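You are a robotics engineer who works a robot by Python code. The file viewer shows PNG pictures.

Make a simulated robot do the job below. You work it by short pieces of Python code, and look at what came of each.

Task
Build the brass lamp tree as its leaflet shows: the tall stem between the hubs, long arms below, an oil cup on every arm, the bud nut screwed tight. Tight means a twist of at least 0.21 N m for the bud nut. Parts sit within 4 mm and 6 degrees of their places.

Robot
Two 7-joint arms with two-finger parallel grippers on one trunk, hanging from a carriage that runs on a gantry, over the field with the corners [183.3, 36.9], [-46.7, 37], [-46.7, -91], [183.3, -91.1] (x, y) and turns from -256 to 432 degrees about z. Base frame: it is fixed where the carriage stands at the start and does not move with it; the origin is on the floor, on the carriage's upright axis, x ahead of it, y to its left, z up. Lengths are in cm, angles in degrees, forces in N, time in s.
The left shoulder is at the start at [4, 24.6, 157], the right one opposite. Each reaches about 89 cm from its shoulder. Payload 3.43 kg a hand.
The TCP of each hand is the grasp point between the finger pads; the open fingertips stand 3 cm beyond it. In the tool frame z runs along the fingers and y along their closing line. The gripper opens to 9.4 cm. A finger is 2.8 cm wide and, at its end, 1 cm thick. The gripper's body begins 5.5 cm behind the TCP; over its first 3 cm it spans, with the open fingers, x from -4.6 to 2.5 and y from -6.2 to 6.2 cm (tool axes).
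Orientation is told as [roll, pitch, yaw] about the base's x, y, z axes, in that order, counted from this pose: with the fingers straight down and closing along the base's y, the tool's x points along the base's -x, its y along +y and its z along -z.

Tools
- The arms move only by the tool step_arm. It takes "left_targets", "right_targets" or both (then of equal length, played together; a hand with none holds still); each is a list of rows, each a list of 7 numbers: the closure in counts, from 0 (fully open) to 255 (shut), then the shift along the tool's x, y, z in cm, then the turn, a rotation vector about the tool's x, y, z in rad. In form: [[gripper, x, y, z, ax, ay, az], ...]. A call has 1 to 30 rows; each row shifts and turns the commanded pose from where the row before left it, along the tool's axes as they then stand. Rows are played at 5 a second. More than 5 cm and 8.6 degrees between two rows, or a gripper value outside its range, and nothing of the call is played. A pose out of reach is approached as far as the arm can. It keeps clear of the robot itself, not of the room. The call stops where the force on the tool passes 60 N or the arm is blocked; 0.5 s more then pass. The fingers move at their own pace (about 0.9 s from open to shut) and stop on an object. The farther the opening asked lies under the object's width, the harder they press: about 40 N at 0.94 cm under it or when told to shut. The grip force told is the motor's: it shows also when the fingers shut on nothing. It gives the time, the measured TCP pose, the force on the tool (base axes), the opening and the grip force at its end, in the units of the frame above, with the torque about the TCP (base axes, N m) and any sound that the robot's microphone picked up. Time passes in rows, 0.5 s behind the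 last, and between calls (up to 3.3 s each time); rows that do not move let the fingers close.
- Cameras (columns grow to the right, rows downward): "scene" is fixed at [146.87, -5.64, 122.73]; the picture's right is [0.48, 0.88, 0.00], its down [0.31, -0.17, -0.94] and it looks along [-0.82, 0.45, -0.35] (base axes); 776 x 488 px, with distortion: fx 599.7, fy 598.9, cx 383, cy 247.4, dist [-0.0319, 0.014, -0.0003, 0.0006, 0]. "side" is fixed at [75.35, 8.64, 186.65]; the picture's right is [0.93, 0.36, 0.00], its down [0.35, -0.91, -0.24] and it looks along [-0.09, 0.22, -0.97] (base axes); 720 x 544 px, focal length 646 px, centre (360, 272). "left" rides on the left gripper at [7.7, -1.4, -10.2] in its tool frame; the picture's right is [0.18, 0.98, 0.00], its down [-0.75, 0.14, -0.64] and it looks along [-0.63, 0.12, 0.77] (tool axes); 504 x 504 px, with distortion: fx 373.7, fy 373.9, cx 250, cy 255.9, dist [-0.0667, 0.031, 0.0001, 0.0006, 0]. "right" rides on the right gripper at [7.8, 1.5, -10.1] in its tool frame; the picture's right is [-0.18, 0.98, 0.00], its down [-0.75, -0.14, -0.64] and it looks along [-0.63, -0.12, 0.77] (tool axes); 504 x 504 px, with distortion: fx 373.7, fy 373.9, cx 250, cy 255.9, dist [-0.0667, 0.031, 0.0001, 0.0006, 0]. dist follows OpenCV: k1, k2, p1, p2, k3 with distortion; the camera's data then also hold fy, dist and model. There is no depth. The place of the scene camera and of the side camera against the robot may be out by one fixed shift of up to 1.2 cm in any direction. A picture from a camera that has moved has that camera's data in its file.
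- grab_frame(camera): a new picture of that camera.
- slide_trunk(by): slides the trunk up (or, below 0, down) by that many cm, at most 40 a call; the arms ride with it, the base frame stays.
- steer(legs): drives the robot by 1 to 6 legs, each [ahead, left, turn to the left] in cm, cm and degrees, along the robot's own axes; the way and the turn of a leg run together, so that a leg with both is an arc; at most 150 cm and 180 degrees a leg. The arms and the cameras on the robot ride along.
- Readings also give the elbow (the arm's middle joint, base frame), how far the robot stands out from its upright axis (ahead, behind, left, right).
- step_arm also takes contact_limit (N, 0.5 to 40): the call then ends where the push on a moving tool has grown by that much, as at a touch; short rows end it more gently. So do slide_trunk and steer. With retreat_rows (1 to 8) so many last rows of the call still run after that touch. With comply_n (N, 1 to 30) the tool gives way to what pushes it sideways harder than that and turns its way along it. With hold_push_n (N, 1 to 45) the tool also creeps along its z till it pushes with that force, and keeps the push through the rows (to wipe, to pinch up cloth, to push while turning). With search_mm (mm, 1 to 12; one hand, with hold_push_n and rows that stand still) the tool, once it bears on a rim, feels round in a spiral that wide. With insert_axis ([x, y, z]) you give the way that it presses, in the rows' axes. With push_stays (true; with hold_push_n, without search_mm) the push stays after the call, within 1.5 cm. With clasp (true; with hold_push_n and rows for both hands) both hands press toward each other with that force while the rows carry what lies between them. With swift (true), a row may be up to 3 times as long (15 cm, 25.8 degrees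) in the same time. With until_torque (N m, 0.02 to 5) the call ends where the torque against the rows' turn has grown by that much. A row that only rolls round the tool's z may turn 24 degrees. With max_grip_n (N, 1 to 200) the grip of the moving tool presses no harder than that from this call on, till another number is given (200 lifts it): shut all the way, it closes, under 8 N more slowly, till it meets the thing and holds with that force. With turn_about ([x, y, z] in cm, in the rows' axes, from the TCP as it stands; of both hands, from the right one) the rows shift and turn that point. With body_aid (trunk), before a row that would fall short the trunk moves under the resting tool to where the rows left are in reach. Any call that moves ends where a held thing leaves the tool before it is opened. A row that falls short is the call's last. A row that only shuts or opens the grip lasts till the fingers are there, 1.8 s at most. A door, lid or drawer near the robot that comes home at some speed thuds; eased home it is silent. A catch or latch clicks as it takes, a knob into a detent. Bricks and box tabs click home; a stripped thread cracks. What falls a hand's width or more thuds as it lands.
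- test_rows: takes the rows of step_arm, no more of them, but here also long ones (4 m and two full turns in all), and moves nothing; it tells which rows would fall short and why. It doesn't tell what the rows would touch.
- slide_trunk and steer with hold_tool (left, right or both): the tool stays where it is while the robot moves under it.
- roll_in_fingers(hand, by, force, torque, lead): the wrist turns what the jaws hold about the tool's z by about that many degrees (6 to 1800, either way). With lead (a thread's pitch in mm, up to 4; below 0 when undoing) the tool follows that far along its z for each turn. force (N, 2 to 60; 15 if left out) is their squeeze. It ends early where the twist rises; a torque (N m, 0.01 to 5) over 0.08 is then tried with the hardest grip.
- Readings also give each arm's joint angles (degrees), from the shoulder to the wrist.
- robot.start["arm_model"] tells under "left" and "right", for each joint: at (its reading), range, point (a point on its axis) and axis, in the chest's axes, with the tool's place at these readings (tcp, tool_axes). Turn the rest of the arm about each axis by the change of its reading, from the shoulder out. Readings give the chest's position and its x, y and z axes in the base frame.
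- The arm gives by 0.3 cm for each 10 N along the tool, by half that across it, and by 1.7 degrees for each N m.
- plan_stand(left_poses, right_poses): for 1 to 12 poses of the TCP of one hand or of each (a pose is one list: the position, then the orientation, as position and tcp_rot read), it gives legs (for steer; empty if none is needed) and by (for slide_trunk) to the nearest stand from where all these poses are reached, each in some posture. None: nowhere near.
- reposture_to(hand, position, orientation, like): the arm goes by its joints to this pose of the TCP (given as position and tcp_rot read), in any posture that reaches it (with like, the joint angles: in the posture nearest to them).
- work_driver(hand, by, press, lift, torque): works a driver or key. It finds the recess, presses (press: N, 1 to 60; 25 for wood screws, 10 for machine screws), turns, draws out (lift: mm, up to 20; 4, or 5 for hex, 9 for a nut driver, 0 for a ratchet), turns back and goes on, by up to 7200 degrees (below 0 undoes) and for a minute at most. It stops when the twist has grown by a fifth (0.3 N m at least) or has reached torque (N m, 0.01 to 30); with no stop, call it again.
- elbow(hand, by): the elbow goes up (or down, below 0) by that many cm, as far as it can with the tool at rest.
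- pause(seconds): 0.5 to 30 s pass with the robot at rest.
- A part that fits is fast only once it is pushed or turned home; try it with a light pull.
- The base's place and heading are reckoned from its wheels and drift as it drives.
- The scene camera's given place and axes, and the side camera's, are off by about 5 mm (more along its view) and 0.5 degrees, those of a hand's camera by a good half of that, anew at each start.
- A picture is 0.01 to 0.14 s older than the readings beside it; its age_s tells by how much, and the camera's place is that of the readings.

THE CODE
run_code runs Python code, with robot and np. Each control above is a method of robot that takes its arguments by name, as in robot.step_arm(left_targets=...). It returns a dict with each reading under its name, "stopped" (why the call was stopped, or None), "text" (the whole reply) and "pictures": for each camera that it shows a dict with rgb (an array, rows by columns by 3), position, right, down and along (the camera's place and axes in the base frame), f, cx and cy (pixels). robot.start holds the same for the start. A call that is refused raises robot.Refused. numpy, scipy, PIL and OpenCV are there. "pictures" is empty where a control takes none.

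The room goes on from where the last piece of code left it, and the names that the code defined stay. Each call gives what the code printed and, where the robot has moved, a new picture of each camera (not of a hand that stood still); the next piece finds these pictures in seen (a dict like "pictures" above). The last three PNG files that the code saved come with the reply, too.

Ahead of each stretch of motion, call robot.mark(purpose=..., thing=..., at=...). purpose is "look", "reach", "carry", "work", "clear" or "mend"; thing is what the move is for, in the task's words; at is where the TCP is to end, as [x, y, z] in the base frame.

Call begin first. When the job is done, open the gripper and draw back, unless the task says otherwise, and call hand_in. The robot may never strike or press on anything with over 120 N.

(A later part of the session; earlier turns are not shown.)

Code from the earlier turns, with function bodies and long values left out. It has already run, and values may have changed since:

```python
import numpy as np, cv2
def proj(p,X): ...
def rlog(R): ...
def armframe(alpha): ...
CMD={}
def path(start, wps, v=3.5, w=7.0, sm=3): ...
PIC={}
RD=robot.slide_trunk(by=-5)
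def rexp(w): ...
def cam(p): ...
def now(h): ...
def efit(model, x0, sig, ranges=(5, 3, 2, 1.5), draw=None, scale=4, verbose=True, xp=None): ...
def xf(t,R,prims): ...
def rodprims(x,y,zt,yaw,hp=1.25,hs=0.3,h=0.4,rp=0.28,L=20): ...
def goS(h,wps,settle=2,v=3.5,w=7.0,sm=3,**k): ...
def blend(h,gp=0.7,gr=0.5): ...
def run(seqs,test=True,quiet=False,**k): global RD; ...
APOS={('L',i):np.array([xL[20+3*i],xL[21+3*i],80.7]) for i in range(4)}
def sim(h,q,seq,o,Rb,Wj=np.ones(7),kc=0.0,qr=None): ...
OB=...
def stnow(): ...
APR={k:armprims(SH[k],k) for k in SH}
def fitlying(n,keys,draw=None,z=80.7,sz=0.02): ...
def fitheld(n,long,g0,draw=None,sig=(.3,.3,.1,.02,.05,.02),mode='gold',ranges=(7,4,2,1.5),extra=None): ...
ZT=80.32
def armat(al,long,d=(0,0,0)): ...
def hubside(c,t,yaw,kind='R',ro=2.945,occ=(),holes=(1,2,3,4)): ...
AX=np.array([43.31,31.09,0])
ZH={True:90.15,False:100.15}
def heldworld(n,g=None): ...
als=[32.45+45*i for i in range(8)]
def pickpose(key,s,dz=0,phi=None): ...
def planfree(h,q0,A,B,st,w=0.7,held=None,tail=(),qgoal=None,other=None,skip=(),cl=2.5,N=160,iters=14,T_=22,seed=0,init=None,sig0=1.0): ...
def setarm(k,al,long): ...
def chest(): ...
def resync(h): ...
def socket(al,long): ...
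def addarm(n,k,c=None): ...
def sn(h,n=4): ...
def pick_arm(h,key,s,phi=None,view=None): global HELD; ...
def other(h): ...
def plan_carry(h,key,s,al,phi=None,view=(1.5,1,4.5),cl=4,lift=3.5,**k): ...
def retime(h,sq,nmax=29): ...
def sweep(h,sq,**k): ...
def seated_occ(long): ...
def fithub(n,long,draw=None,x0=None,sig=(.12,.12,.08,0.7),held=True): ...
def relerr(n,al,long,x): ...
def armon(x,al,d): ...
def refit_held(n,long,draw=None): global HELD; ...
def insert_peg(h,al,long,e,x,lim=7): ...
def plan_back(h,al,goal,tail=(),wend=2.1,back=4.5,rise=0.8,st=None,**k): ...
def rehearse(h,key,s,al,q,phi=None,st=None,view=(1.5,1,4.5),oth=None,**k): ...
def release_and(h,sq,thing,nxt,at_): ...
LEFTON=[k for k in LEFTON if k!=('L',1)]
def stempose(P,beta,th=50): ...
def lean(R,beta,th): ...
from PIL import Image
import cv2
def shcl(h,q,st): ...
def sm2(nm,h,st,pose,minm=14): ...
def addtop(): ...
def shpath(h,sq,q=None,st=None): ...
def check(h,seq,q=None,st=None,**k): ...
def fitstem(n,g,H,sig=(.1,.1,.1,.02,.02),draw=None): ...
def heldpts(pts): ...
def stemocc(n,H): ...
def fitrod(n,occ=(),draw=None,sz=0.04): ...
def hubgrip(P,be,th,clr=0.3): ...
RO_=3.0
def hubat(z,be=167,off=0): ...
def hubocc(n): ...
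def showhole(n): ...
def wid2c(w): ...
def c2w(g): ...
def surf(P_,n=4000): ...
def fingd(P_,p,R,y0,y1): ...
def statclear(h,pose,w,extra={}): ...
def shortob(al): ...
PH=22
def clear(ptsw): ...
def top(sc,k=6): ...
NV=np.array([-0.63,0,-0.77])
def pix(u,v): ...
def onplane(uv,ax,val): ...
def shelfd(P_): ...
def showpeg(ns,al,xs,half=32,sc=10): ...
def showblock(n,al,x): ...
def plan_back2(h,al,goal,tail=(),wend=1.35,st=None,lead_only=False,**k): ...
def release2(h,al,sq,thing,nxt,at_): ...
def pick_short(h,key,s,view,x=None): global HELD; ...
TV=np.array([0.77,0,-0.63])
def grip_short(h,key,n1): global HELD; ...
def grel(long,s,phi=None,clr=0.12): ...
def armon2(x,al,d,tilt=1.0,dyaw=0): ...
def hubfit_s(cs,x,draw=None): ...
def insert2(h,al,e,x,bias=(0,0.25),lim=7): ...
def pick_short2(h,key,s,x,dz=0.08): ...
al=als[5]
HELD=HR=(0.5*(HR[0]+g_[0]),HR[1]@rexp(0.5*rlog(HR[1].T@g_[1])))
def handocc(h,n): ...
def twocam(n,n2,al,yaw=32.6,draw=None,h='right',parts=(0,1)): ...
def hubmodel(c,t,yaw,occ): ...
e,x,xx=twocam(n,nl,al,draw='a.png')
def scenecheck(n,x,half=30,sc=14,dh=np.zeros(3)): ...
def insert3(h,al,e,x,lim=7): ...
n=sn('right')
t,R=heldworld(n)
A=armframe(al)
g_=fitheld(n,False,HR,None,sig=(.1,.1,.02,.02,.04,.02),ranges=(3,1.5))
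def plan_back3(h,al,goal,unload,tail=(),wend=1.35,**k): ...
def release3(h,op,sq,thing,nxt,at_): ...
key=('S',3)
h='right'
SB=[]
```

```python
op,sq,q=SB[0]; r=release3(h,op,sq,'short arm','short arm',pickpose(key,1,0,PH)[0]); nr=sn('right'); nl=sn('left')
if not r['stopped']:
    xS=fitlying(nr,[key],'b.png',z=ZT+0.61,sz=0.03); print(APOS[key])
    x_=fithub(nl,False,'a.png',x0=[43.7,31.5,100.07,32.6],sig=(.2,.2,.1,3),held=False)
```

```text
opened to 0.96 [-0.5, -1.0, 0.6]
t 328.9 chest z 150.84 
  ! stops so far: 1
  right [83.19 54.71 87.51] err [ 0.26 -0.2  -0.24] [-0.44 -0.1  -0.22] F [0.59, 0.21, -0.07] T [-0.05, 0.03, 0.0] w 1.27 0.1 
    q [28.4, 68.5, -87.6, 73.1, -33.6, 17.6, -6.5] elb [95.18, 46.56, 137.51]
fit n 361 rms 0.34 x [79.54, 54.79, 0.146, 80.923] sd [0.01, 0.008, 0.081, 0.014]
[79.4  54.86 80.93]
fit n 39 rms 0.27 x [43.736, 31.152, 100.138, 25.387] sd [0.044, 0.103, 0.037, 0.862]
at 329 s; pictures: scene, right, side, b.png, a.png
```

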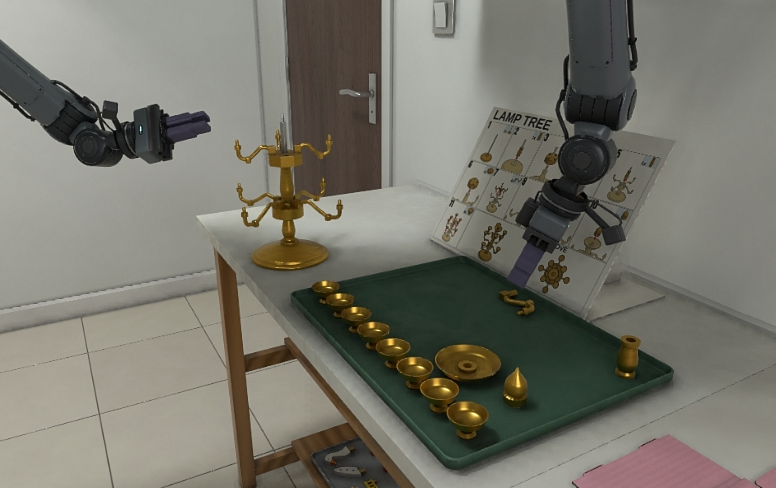

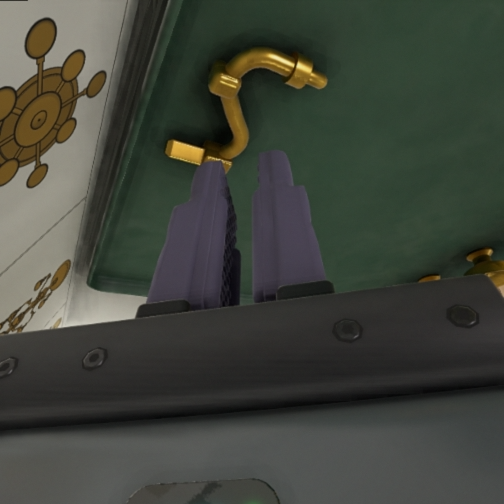

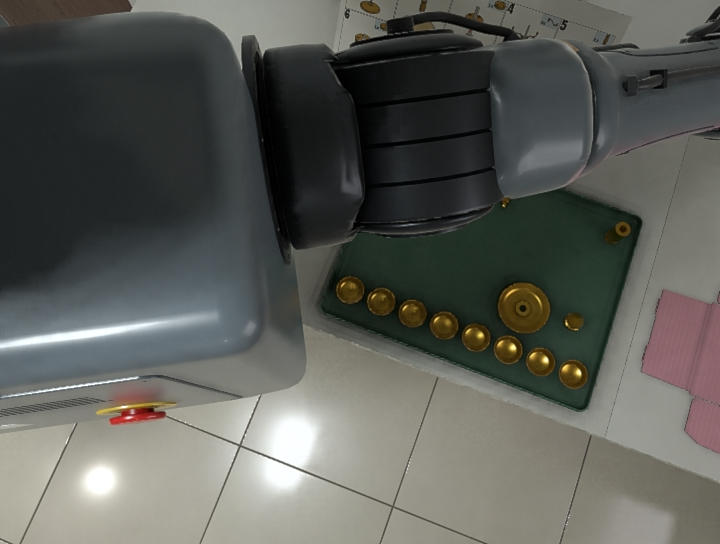

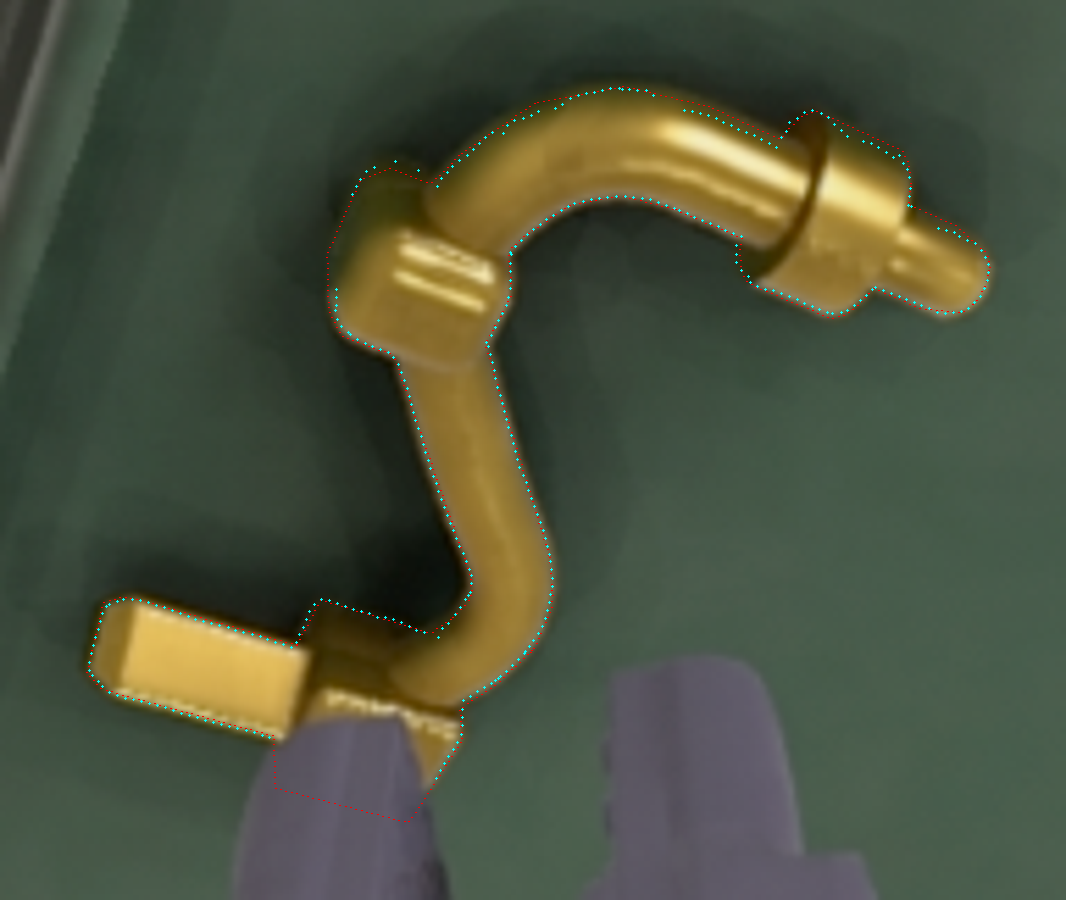

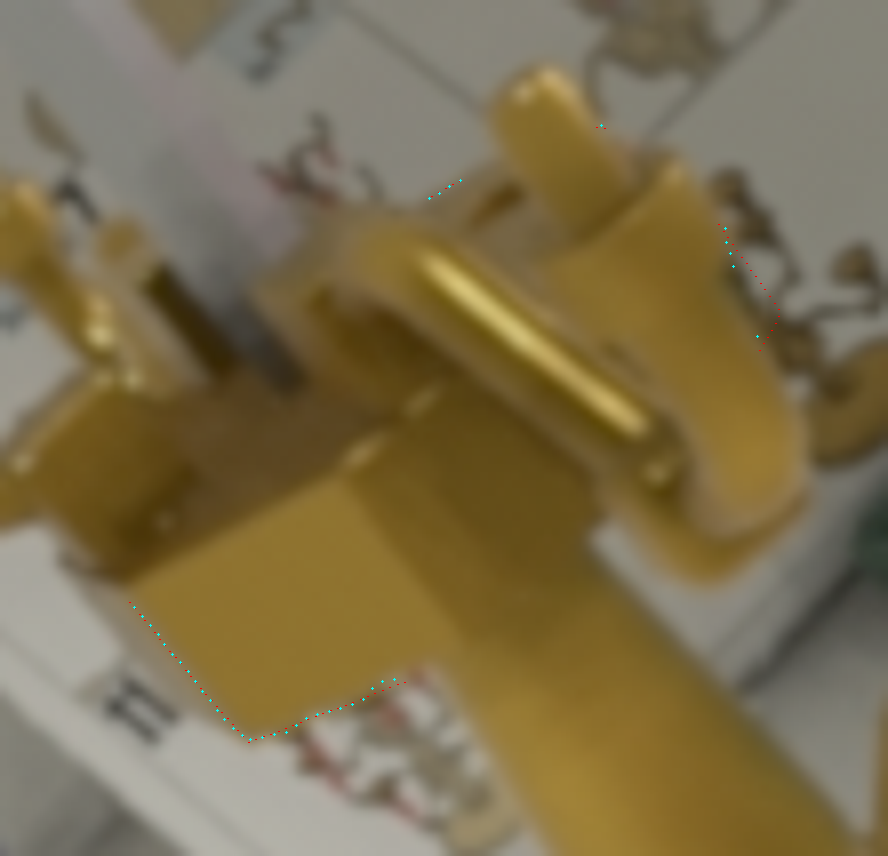

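```python
HR=pick_short2('right',key,1,xS,dz=0.03)
if HR is not None:
    al=als[7]
    SQ=[plan_carry('right',key,1,al,PH,view=(1.0,0.8,4.0),qgoal=np.array([39,31,-109,66,-28,82,55]),seed=sd,iters=18,T_=22,sig0=.6) for sd in(0,1)]
```

```text
t 331.6 chest z 150.84 
  ! stops so far: 1
  right [82.99 54.92 83.92] err [-0.1   0.11  0.14] [-0.02 -0.27 -0.18] F [0.14, 0.28, 0.31] T [0.01, -0.02, 0.0] w 1.27 0.1 
    q [27.1, 62.1, -88.2, 64.0, -31.9, 19.5, -8.2] elb [92.97, 46.84, 134.0]
wanted [ 3.53  2.82 -0.04]
fit n 255 rms 0.39 x [-0.077, 0.007, -0.0, 0.002] sd [0.004, 0.005, 0.002, 0.002]
tool in arm frame [ 3.53  2.99 -0.12]
t 332.4 chest z 150.84 
  ! stops so far: 1
  right [83.02 54.94 83.95] err [-0.01  0.06  0.07] [0.22 0.12 0.16] F [-0.09, 0.08, 0.15] T [0.03, 0.01, -0.04] w 0.6 40.1 
    q [27.0, 62.2, -88.2, 63.9, -31.6, 19.8, -8.6] elb [92.97, 46.84, 134.0]
fit n 232 rms 0.36 x [-0.062, 0.01, -0.0, -0.005] sd [0.004, 0.005, 0.002, 0.002]
[-1.53 -1.97  3.82] [0. 0. 0.]
[-1.58 -2.02  3.86] [ 0.    0.12 -0.  ]
[-1.61 -2.08  3.87] [-0.   -0.14  0.  ]
 plan cost 31.9 clear 1.8 margin 24 [[79, 51, 90], [73, 46, 94], [67, 42, 97], [62, 40, 100], [55, 37, 102]]
 rows 21 min margin 23 (j5 row 18) max err 0.00 end q [ 37.  35. -95.  71. -61.  75.  35.] elbow [ 79.  49. 127.] max dq 5
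   near: held-tray 0.5@0, fing-tray 0.7@0, held-table 0.8@0, fing-table 1.0@0, held-hubOL 1.7@17, held-rod 2.2@18, body-leaf 2.3@0, held-A77 2.7@18, held-leaf 2.9@0
   shelf 6.1@3 elbow [ 96.  46. 138.] min j2 35
 rows 7 min margin 23 (j5 row 0) max err 0.00 end q [  39.   26. -104.   59.  -56.   82.   33.] elbow [ 74.  48. 126.] max dq 3
   near: held-hubOL -1.6@6, fing-hubOL 0.1@6, held-stemTL 0.4@6, body-A32 0.8@6, held-rod 1.1@4, held-A77 1.8@6, held-A257 2.1@6, fing-rod 2.7@4, fing-A77 2.8@5
   shelf 9.2@0 elbow [ 78.  49. 127.] min j2 26
every row is in reach
 plan cost 31.9 clear 1.8 margin 23 [[79, 51, 90], [73, 46, 93], [67, 43, 96], [61, 40, 100], [55, 36, 102]]
 rows 21 min margin 23 (j5 row 18) max err 0.00 end q [ 37.  35. -95.  71. -61.  75.  35.] elbow [ 79.  49. 127.] max dq 5
   near: held-tray 0.5@0, fing-tray 0.7@0, held-table 0.8@0, fing-table 1.0@0, held-hubOL 1.7@17, held-rod 2.2@18, body-leaf 2.3@0, held-A77 2.7@18, held-leaf 2.9@0
   shelf 6.1@3 elbow [ 96.  46. 138.] min j2 35
 rows 7 min margin 23 (j5 row 0) max err 0.00 end q [  39.   26. -104.   59.  -57.   82.   33.] elbow [ 74.  48. 126.] max dq 3
   near: held-hubOL -1.6@6, fing-hubOL 0.1@6, held-stemTL 0.4@6, body-A32 0.8@6, held-rod 1.1@4, held-A77 1.8@6, held-A257 2.1@6, fing-rod 2.7@4, fing-A77 2.8@5
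   shelf 9.2@0 elbow [ 78.  49. 127.] min j2 26
every row is in reach
at 332 s; pictures: scene, right, side, a.png
```

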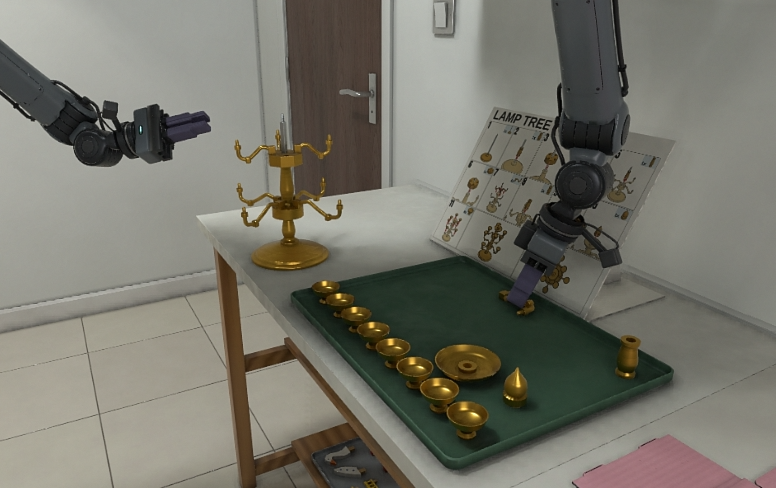

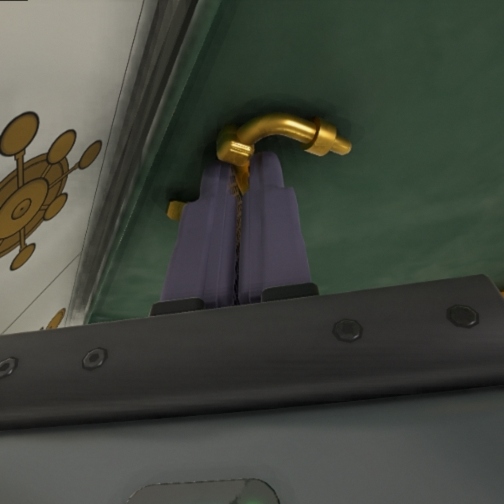

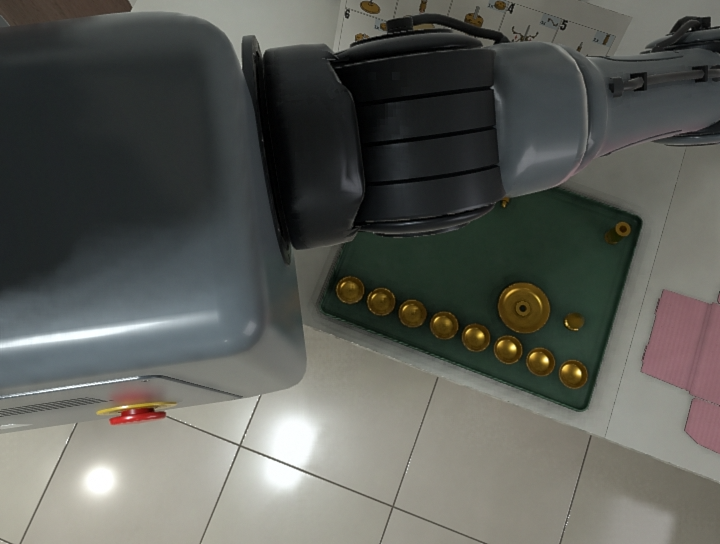

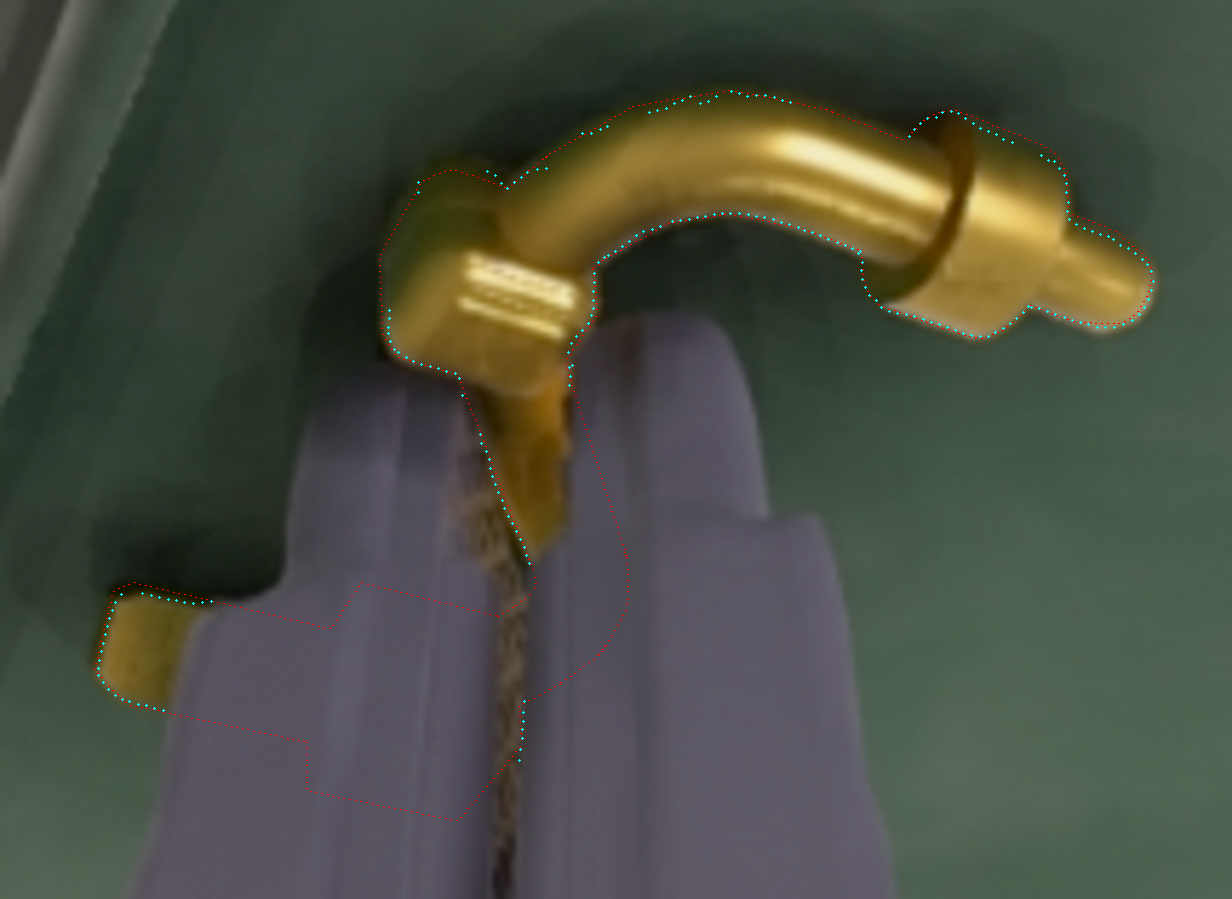

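```python
robot.mark(purpose='carry',thing='short arm',at=armat(al,False)[0].tolist())
r=run({'right':SQ[0]}); n=sn('right'); nl=sn('left'); LEFTON.remove(key); OB.pop('S3',None)
g_=fitheld(n,False,HR,None,sig=(.1,.1,.02,.004,.02,.004),ranges=(3,1.5)); print(g_[0]-HR[0],np.degrees(rlog(HR[1].T@g_[1])))
HELD=HR=(0.5*(HR[0]+g_[0]),HR[1]@rexp(0.5*rlog(HR[1].T@g_[1])))
def fithubR(n,x0=None,draw=None):
    c=cam(n); occ=seated_occ(False)+xf(*heldworld(n),APR[False]); xp=[*AX[:2],ZH[False],32.6]
    return efit(lambda x:hubmodel(c,x[:3],x[3],occ),xp if x0 is None else x0,[.25,.25,.1,3],ranges=(7,4,2,1.5),draw=draw,xp=xp)
x=fithubR(n,draw='a.png'); print(relerr(n,al,False,x)); Image.fromarray(PIC[nl]['rgb'][20:250,250:480]).resize((920,920),Image.LANCZOS).save('c.png')
```

```text
t 336.7 chest z 150.82 
  ! stops so far: 1
  right [ 50.9   33.13 104.07] err [ 0.02 -0.25  0.08] [ 0.16 -0.16  0.04] F [0.37, -0.17, -1.2] T [0.02, 0.0, -0.02] w 0.59 40.3 
    q [36.7, 35.2, -94.0, 72.0, -60.7, 74.0, 36.2] elb [78.58, 48.93, 127.37]
fit n 264 rms 0.38 x [0.015, -0.012, 0.029, -0.005, -0.008, -0.0] sd [0.007, 0.004, 0.014, 0.003, 0.002, 0.003]
[ 0.03 -0.03  0.03] [-0.27 -0.47 -0.  ]
fit n 380 rms 0.30 x [43.296, 31.022, 100.232, 33.229] sd [0.018, 0.008, 0.002, 0.089]
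(array([1.19, 0.64, 2.13]), array([ 0.05, -0.36, -0.74]))
at 337 s; pictures: scene, right, side, a.png, c.png
```

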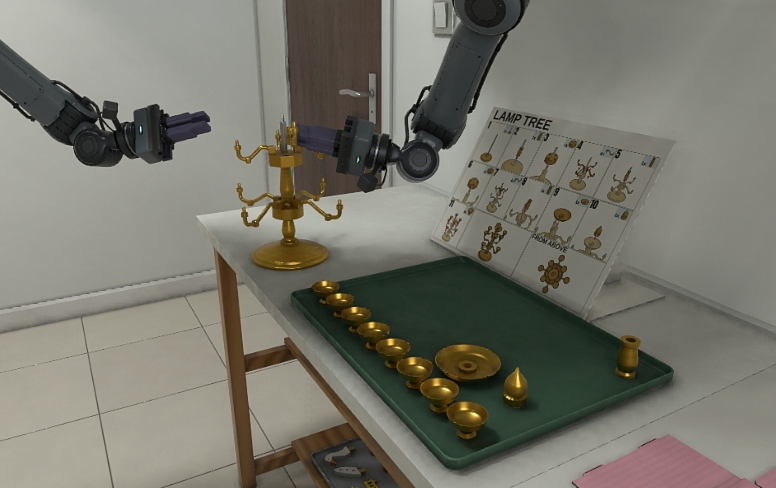

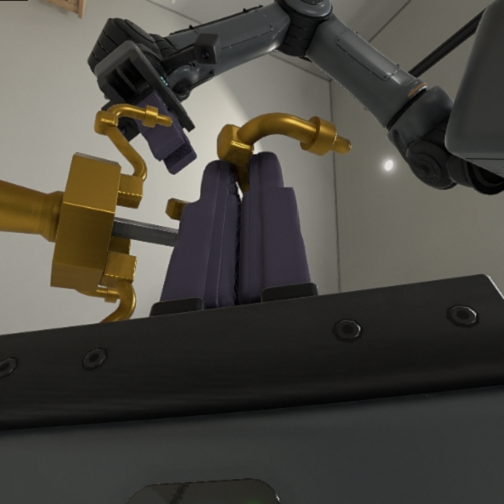

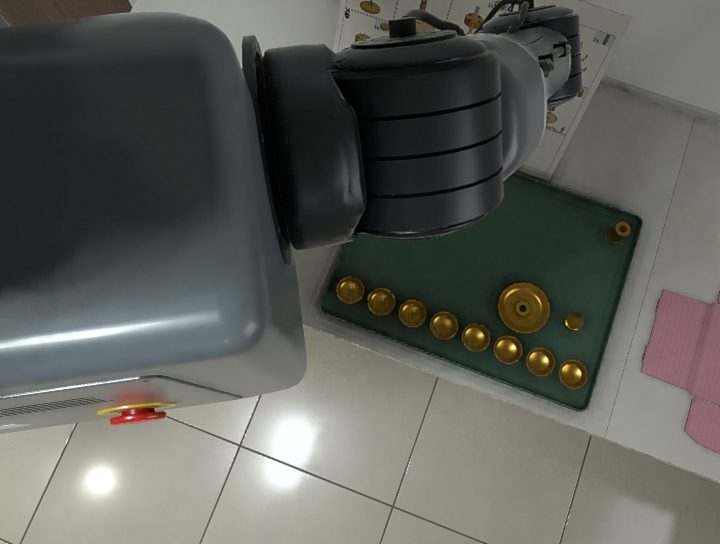

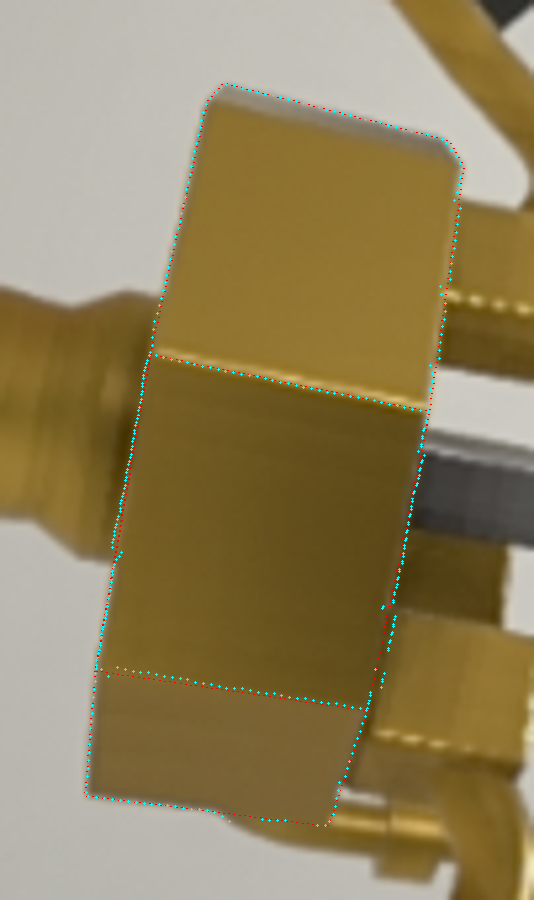

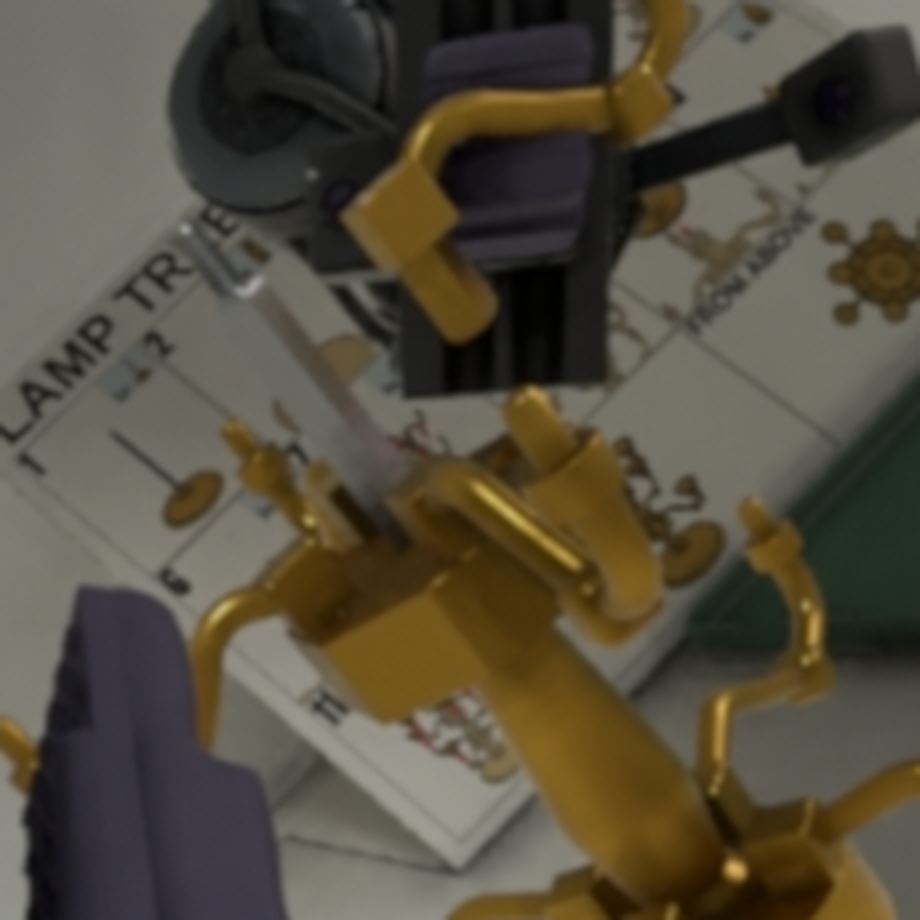

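```python
h='right'; resync(h); A=armframe(al); HUBL=np.array([43.42+0.36,31.14+0.42,100.07])
def leftcheck(n,nl,x):
    c2=cam(nl); t,R=heldworld(n); t2=t+HUBL-x[:3]; rt=np.cross([0,0,1.],c2['position']-t2); rt/=np.linalg.norm(rt)
    occ=[q for k in('A257',) for q in xf(*socket(als[5],False),APR[False][1:])]; occ=[q+HUBL-np.r_[AX[:2],ZH[False]] for q in occ]
    y=efit(lambda y:[(c2,xf(t2+y[0]*rt+[0,0,y[1]],R,APR[False]),'gold',occ)],[0,0],[.3,.2],ranges=(4,2,1.5),draw='c.png'); print('shift in arm axes',A.T@(y[0]*rt+[0,0,y[1]])); return y[0]*rt
dl=leftcheck(n,nl,x)
xc=x-np.r_[dl,0]
goS(h,[armon2(xc,al,(0.2,0.15,2.9),0.8),armon2(xc,al,(0,0,2.2),0.8)+(255,0.6)],v=1.5); n=sn(h); nl=sn('left')
x=fithubR(n,x); e=relerr(n,al,False,x); print(e); e=e[0]; dl=leftcheck(n,nl,x); scenecheck(n,x)
```

```text
fit n 189 rms 0.31 x [-0.024, 0.025] sd [0.006, 0.005]
shift in arm axes [-0.02  0.01  0.03]
t 338.1 chest z 150.82 
  ! stops so far: 1
  right [ 49.56  32.77 102.08] err [-0.06 -0.   -0.2 ] [0.22 0.1  0.05] F [0.14, -0.14, -0.62] T [0.01, 0.0, -0.04] w 0.59 39.9 
    q [38.9, 29.6, -100.2, 65.1, -58.4, 78.3, 33.9] elb [75.32, 49.18, 126.33]
fit n 358 rms 0.30 x [43.29, 31.035, 100.227, 33.128] sd [0.017, 0.009, 0.004, 0.092]
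(array([-0.03, -0.03,  0.23]), array([0.19, 0.94, 0.15]))
fit n 226 rms 0.34 x [0.007, -0.009] sd [0.005, 0.006]
shift in arm axes [ 0.01 -0.   -0.01]
fit n 54 rms 0.39 x [0.092, -0.15] sd [0.023, 0.066]
at 338 s; pictures: scene, right, side, c.png, a.png
```

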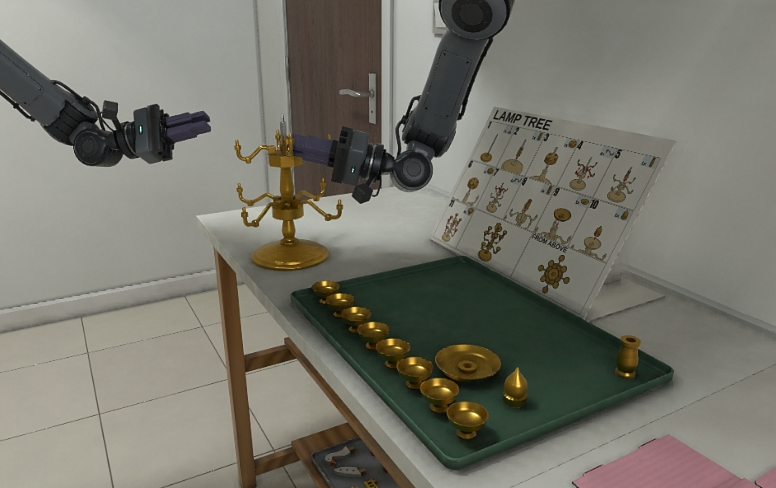

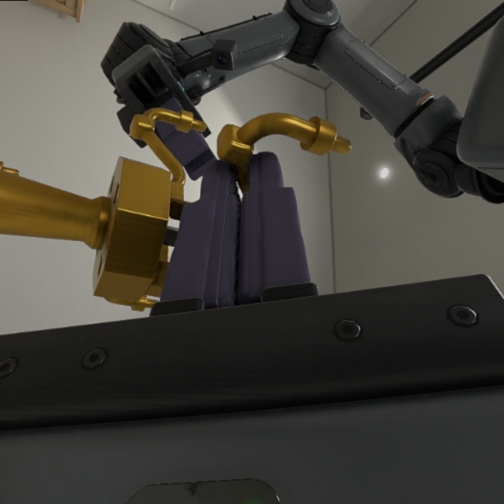

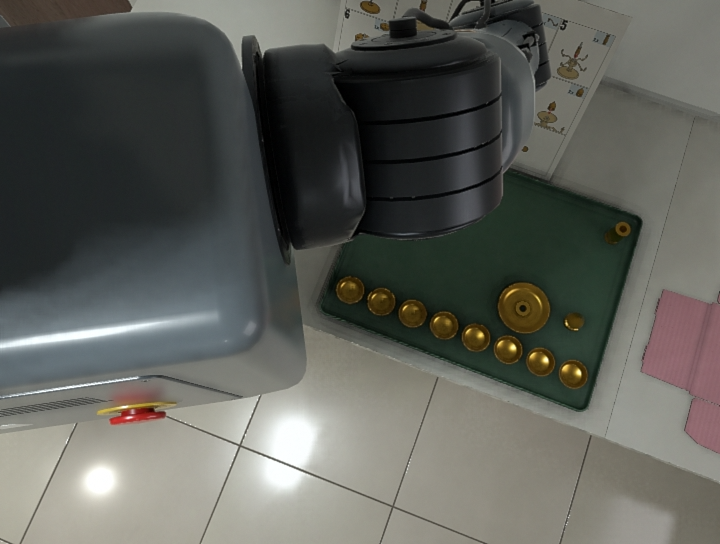

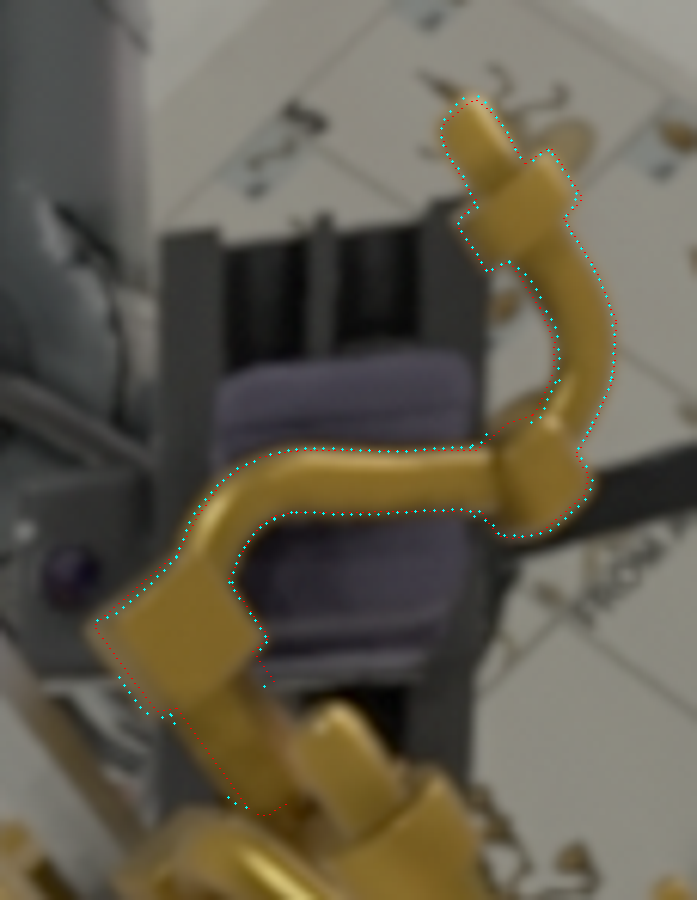

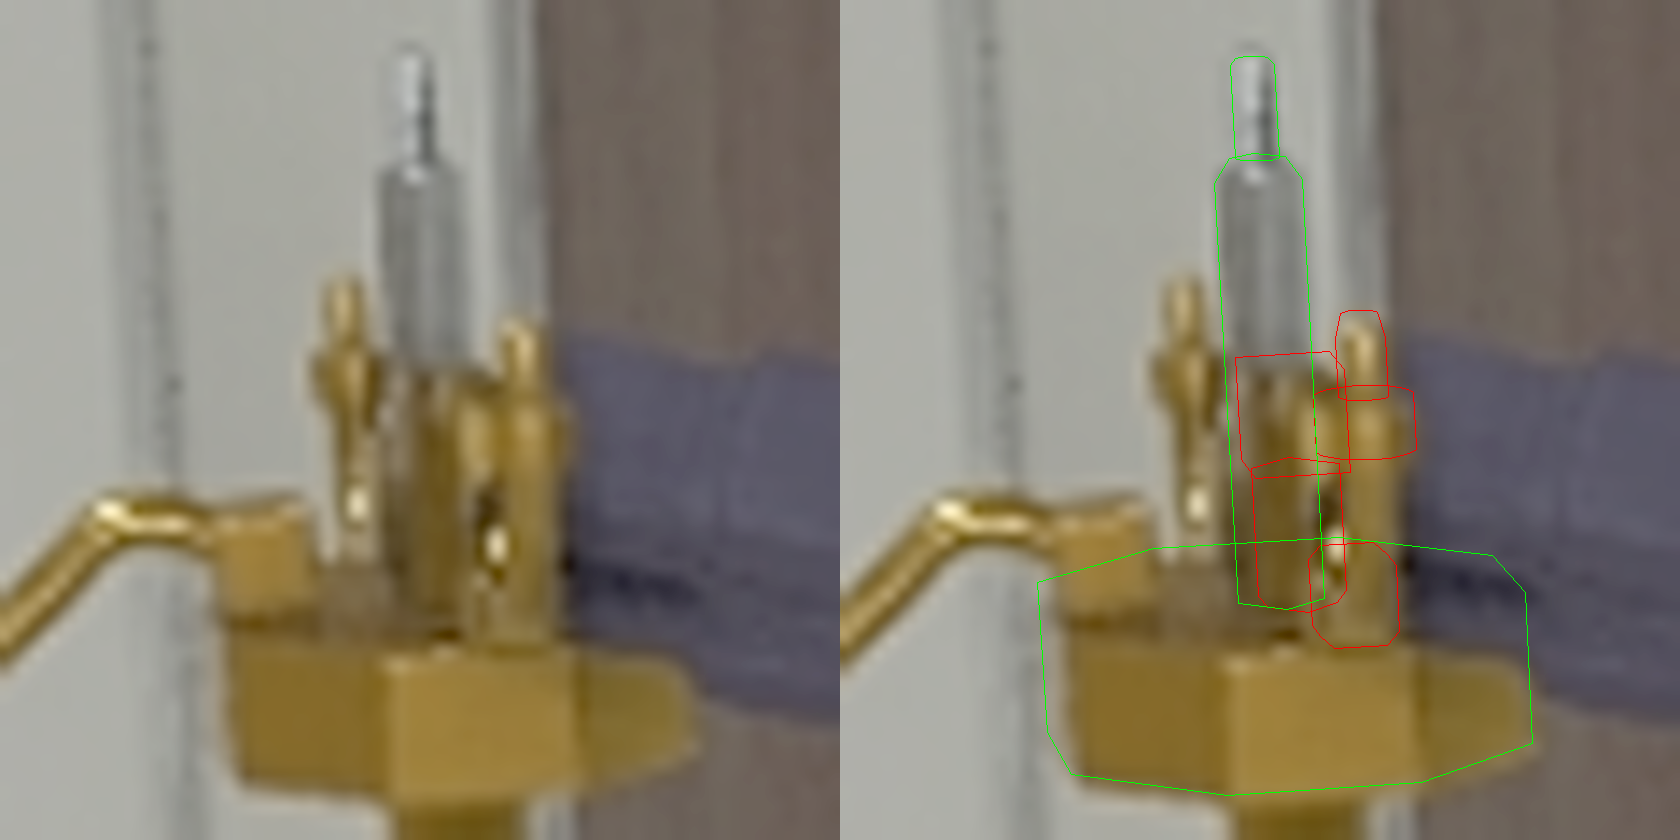

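```python
import inspect
names="grab sn cam tcam fused now proj onz ray tri efit circ sq_ boxp xf stemobjs fitstem stemocc fitrod rodprims hubobjs twocam leftcheck scenecheck heldworld Rt Rtt Rz hv lean armframe objpose at stempose hubgrip heldpts path plan run go goS hold sweep retime search insert3 plan_back3 release3 planfree repost slide drive blend resync stnow chest sim check checkj checkdrive relpose near showm sm2 manifold bestv statclear fks armspheres other torows cyld boxd setarm wid2c clear".split()
robot.mark(purpose='carry',thing='fourth short arm',at=(CMD['right'][0]-[0,0,2.1]).tolist())
p_before=CMD['right'][0].copy()
r=insert3('right',al,e,x)
print(p_before-now('right')[0])
n=sn('right'); print(n)
```

```text
t 339.8 chest z 150.81 
  ! stops so far: 1 
  ! stopped in row 6 (right hand): the force on the tool changed by as much as was asked; the commanded pose now lies on the row's line, as far along as the tool got
  right [ 49.63  32.92 101.8 ] err [0. 0. 0.] [0. 0. 0.] F [0.2, 1.2, 0.1] T [-0.04, 0.03, -0.03] w 0.59 39.7 
    q [39.6, 28.6, -102.2, 63.6, -57.7, 80.4, 33.3] elb [74.86, 48.82, 126.53]
[-0.05 -0.14  0.34]
r186
at 340 s; pictures: scene, side
```

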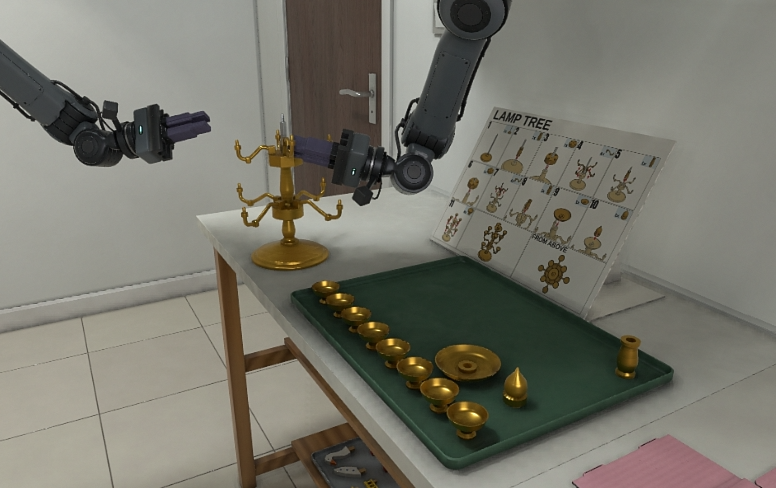

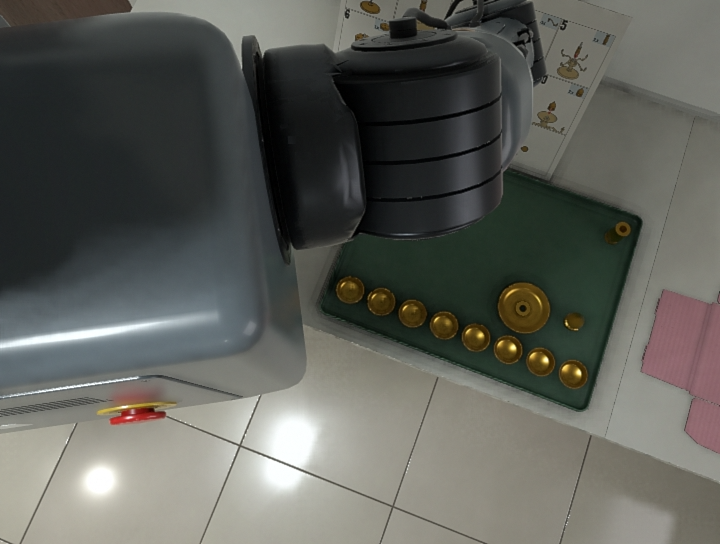

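```python
print(relerr(n,al,False,x))
nl=sn('left'); print(nl)
print(r['text'][:900])
```

```text
(array([-0. ,  0.1,  0. ]), array([-0.34,  1.37,  0.21]))
l187
time: 339.8
left_position: [31.84, 17.51, 104.8]
left_tcp_rot: [-106.5, 34.9, 139.7]
left_ft_force: [0.3, 0.1, 0.2]
left_ft_torque: [-0.03, 0.0, -0.02]
left_grip_width: 0.94
left_finger_force: 0.1
left_joint angles: [-39.8, 32.9, -15.5, 95.1, -40.9, 56.8, 110.4]
left_elbow: [21.54, -21.33, 126.45]
right_position: [49.46, 32.87, 101.79]
right_tcp_rot: [106.9, -35.3, 141.1]
right_ft_force: [0.2, 1.2, 0.1]
right_ft_torque: [-0.04, 0.03, -0.03]
right_grip_width: 0.59
right_finger_force: 39.7
right_joint angles: [39.6, 28.6, -102.2, 63.6, -57.7, 80.4, 33.3]
right_elbow: [74.86, 48.82, 126.53]
right joints allow a turn about the tool's z of: [160.0, -320.0]
trunk travel left (down, up): [-66.1, 12.0]
robot x, y, heading: [52.83, 9.88, 119.1]
stands out: [41.7, 20.6, 50.1, 45.9]
chest position: [52.59, 10.07, 150.81]
chest axes: [[-0.4834, 0.8754, 0.0], [-0.8754, -0.4834, 0.0], [0.0, 0.0, 1.0]]
at 340 s; pictures: none, as the robot has not moved
```

```python
def zoomat(nm,P,half=50,sc=7,gam=0.7):
    c=cam(nm); uv0=proj(c,P).round().astype(int)-half; uv0=np.clip(uv0,0,np.array(c['rgb'].shape[1::-1])-2*half)
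    im=cv2.resize(PIC[nm]['rgb'][uv0[1]:uv0[1]+2*half,uv0[0]:uv0[0]+2*half],None,fx=sc,fy=sc,interpolation=cv2.INTER_CUBIC); return (255*(im/255.)**gam).astype(np.uint8),uv0
A=armframe(al)
i1,_=zoomat(n,x[:3]+2.2*A[:,0]+[0,0,0.6]); i2,_=zoomat(nl,HUBL+2.2*A[:,0]+[0,0,0.6])
Image.fromarray(np.hstack([i1,i2])).save('a.png')
leftcheck(n,nl,x)
```

```text
fit n 231 rms 0.35 x [0.034, 0.025] sd [0.005, 0.006]
shift in arm axes [ 0.03 -0.01  0.03]
at 340 s; pictures: a.png, c.png
```

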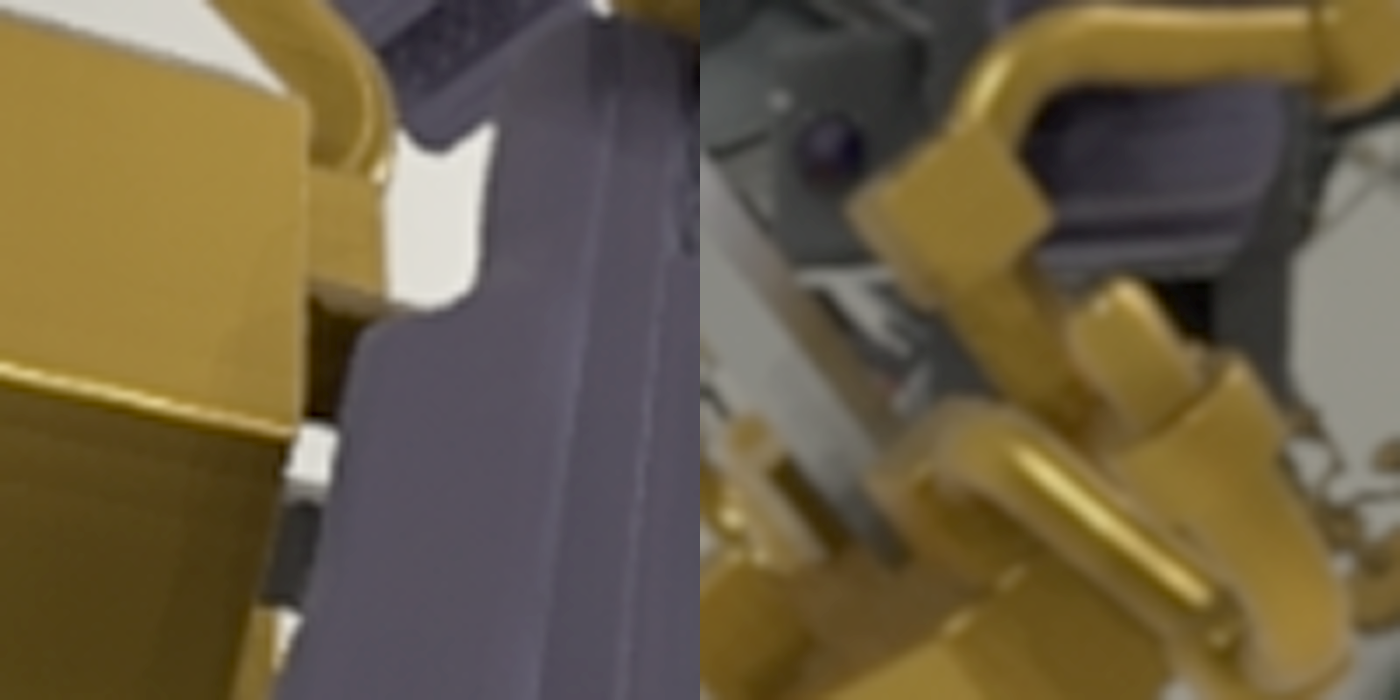

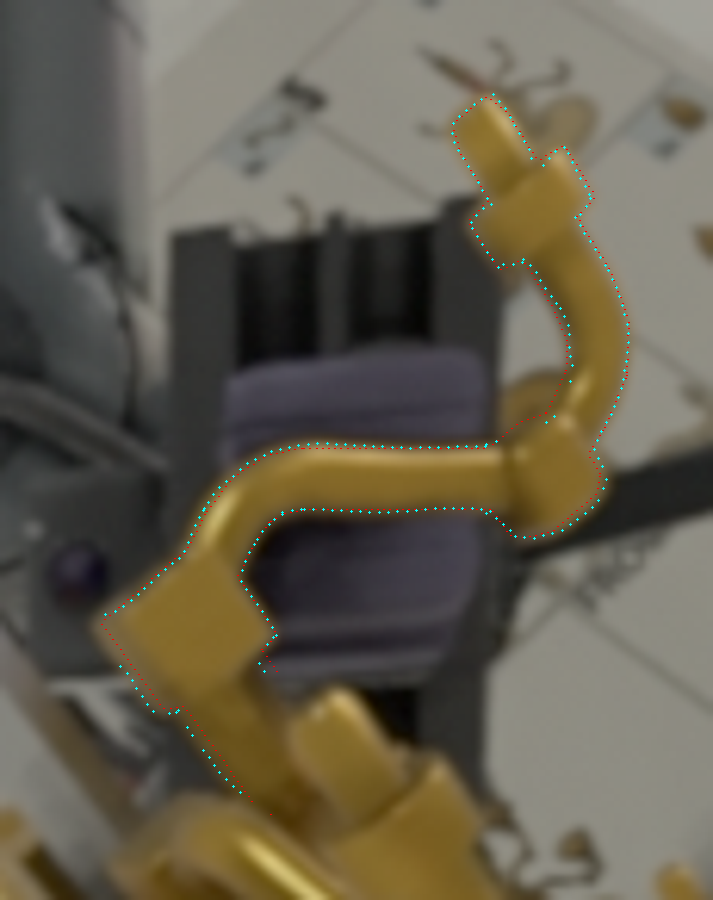

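```python
x2=fithubR(n,x0=x,draw='b.png'); print(relerr(n,al,False,x2))
ns=sn('scene',8)
try: scenecheck(n,x2)
except Exception as ex: print(ex)
```

```text
fit n 356 rms 0.30 x [43.286, 31.079, 100.247, 33.152] sd [0.017, 0.009, 0.004, 0.094]
(array([ 0.01,  0.06, -0.02]), array([-0.33,  1.37,  0.18]))
fit n 50 rms 0.36 x [0.036, -0.1] sd [0.023, 0.067]
at 340 s; pictures: b.png, a.png
```

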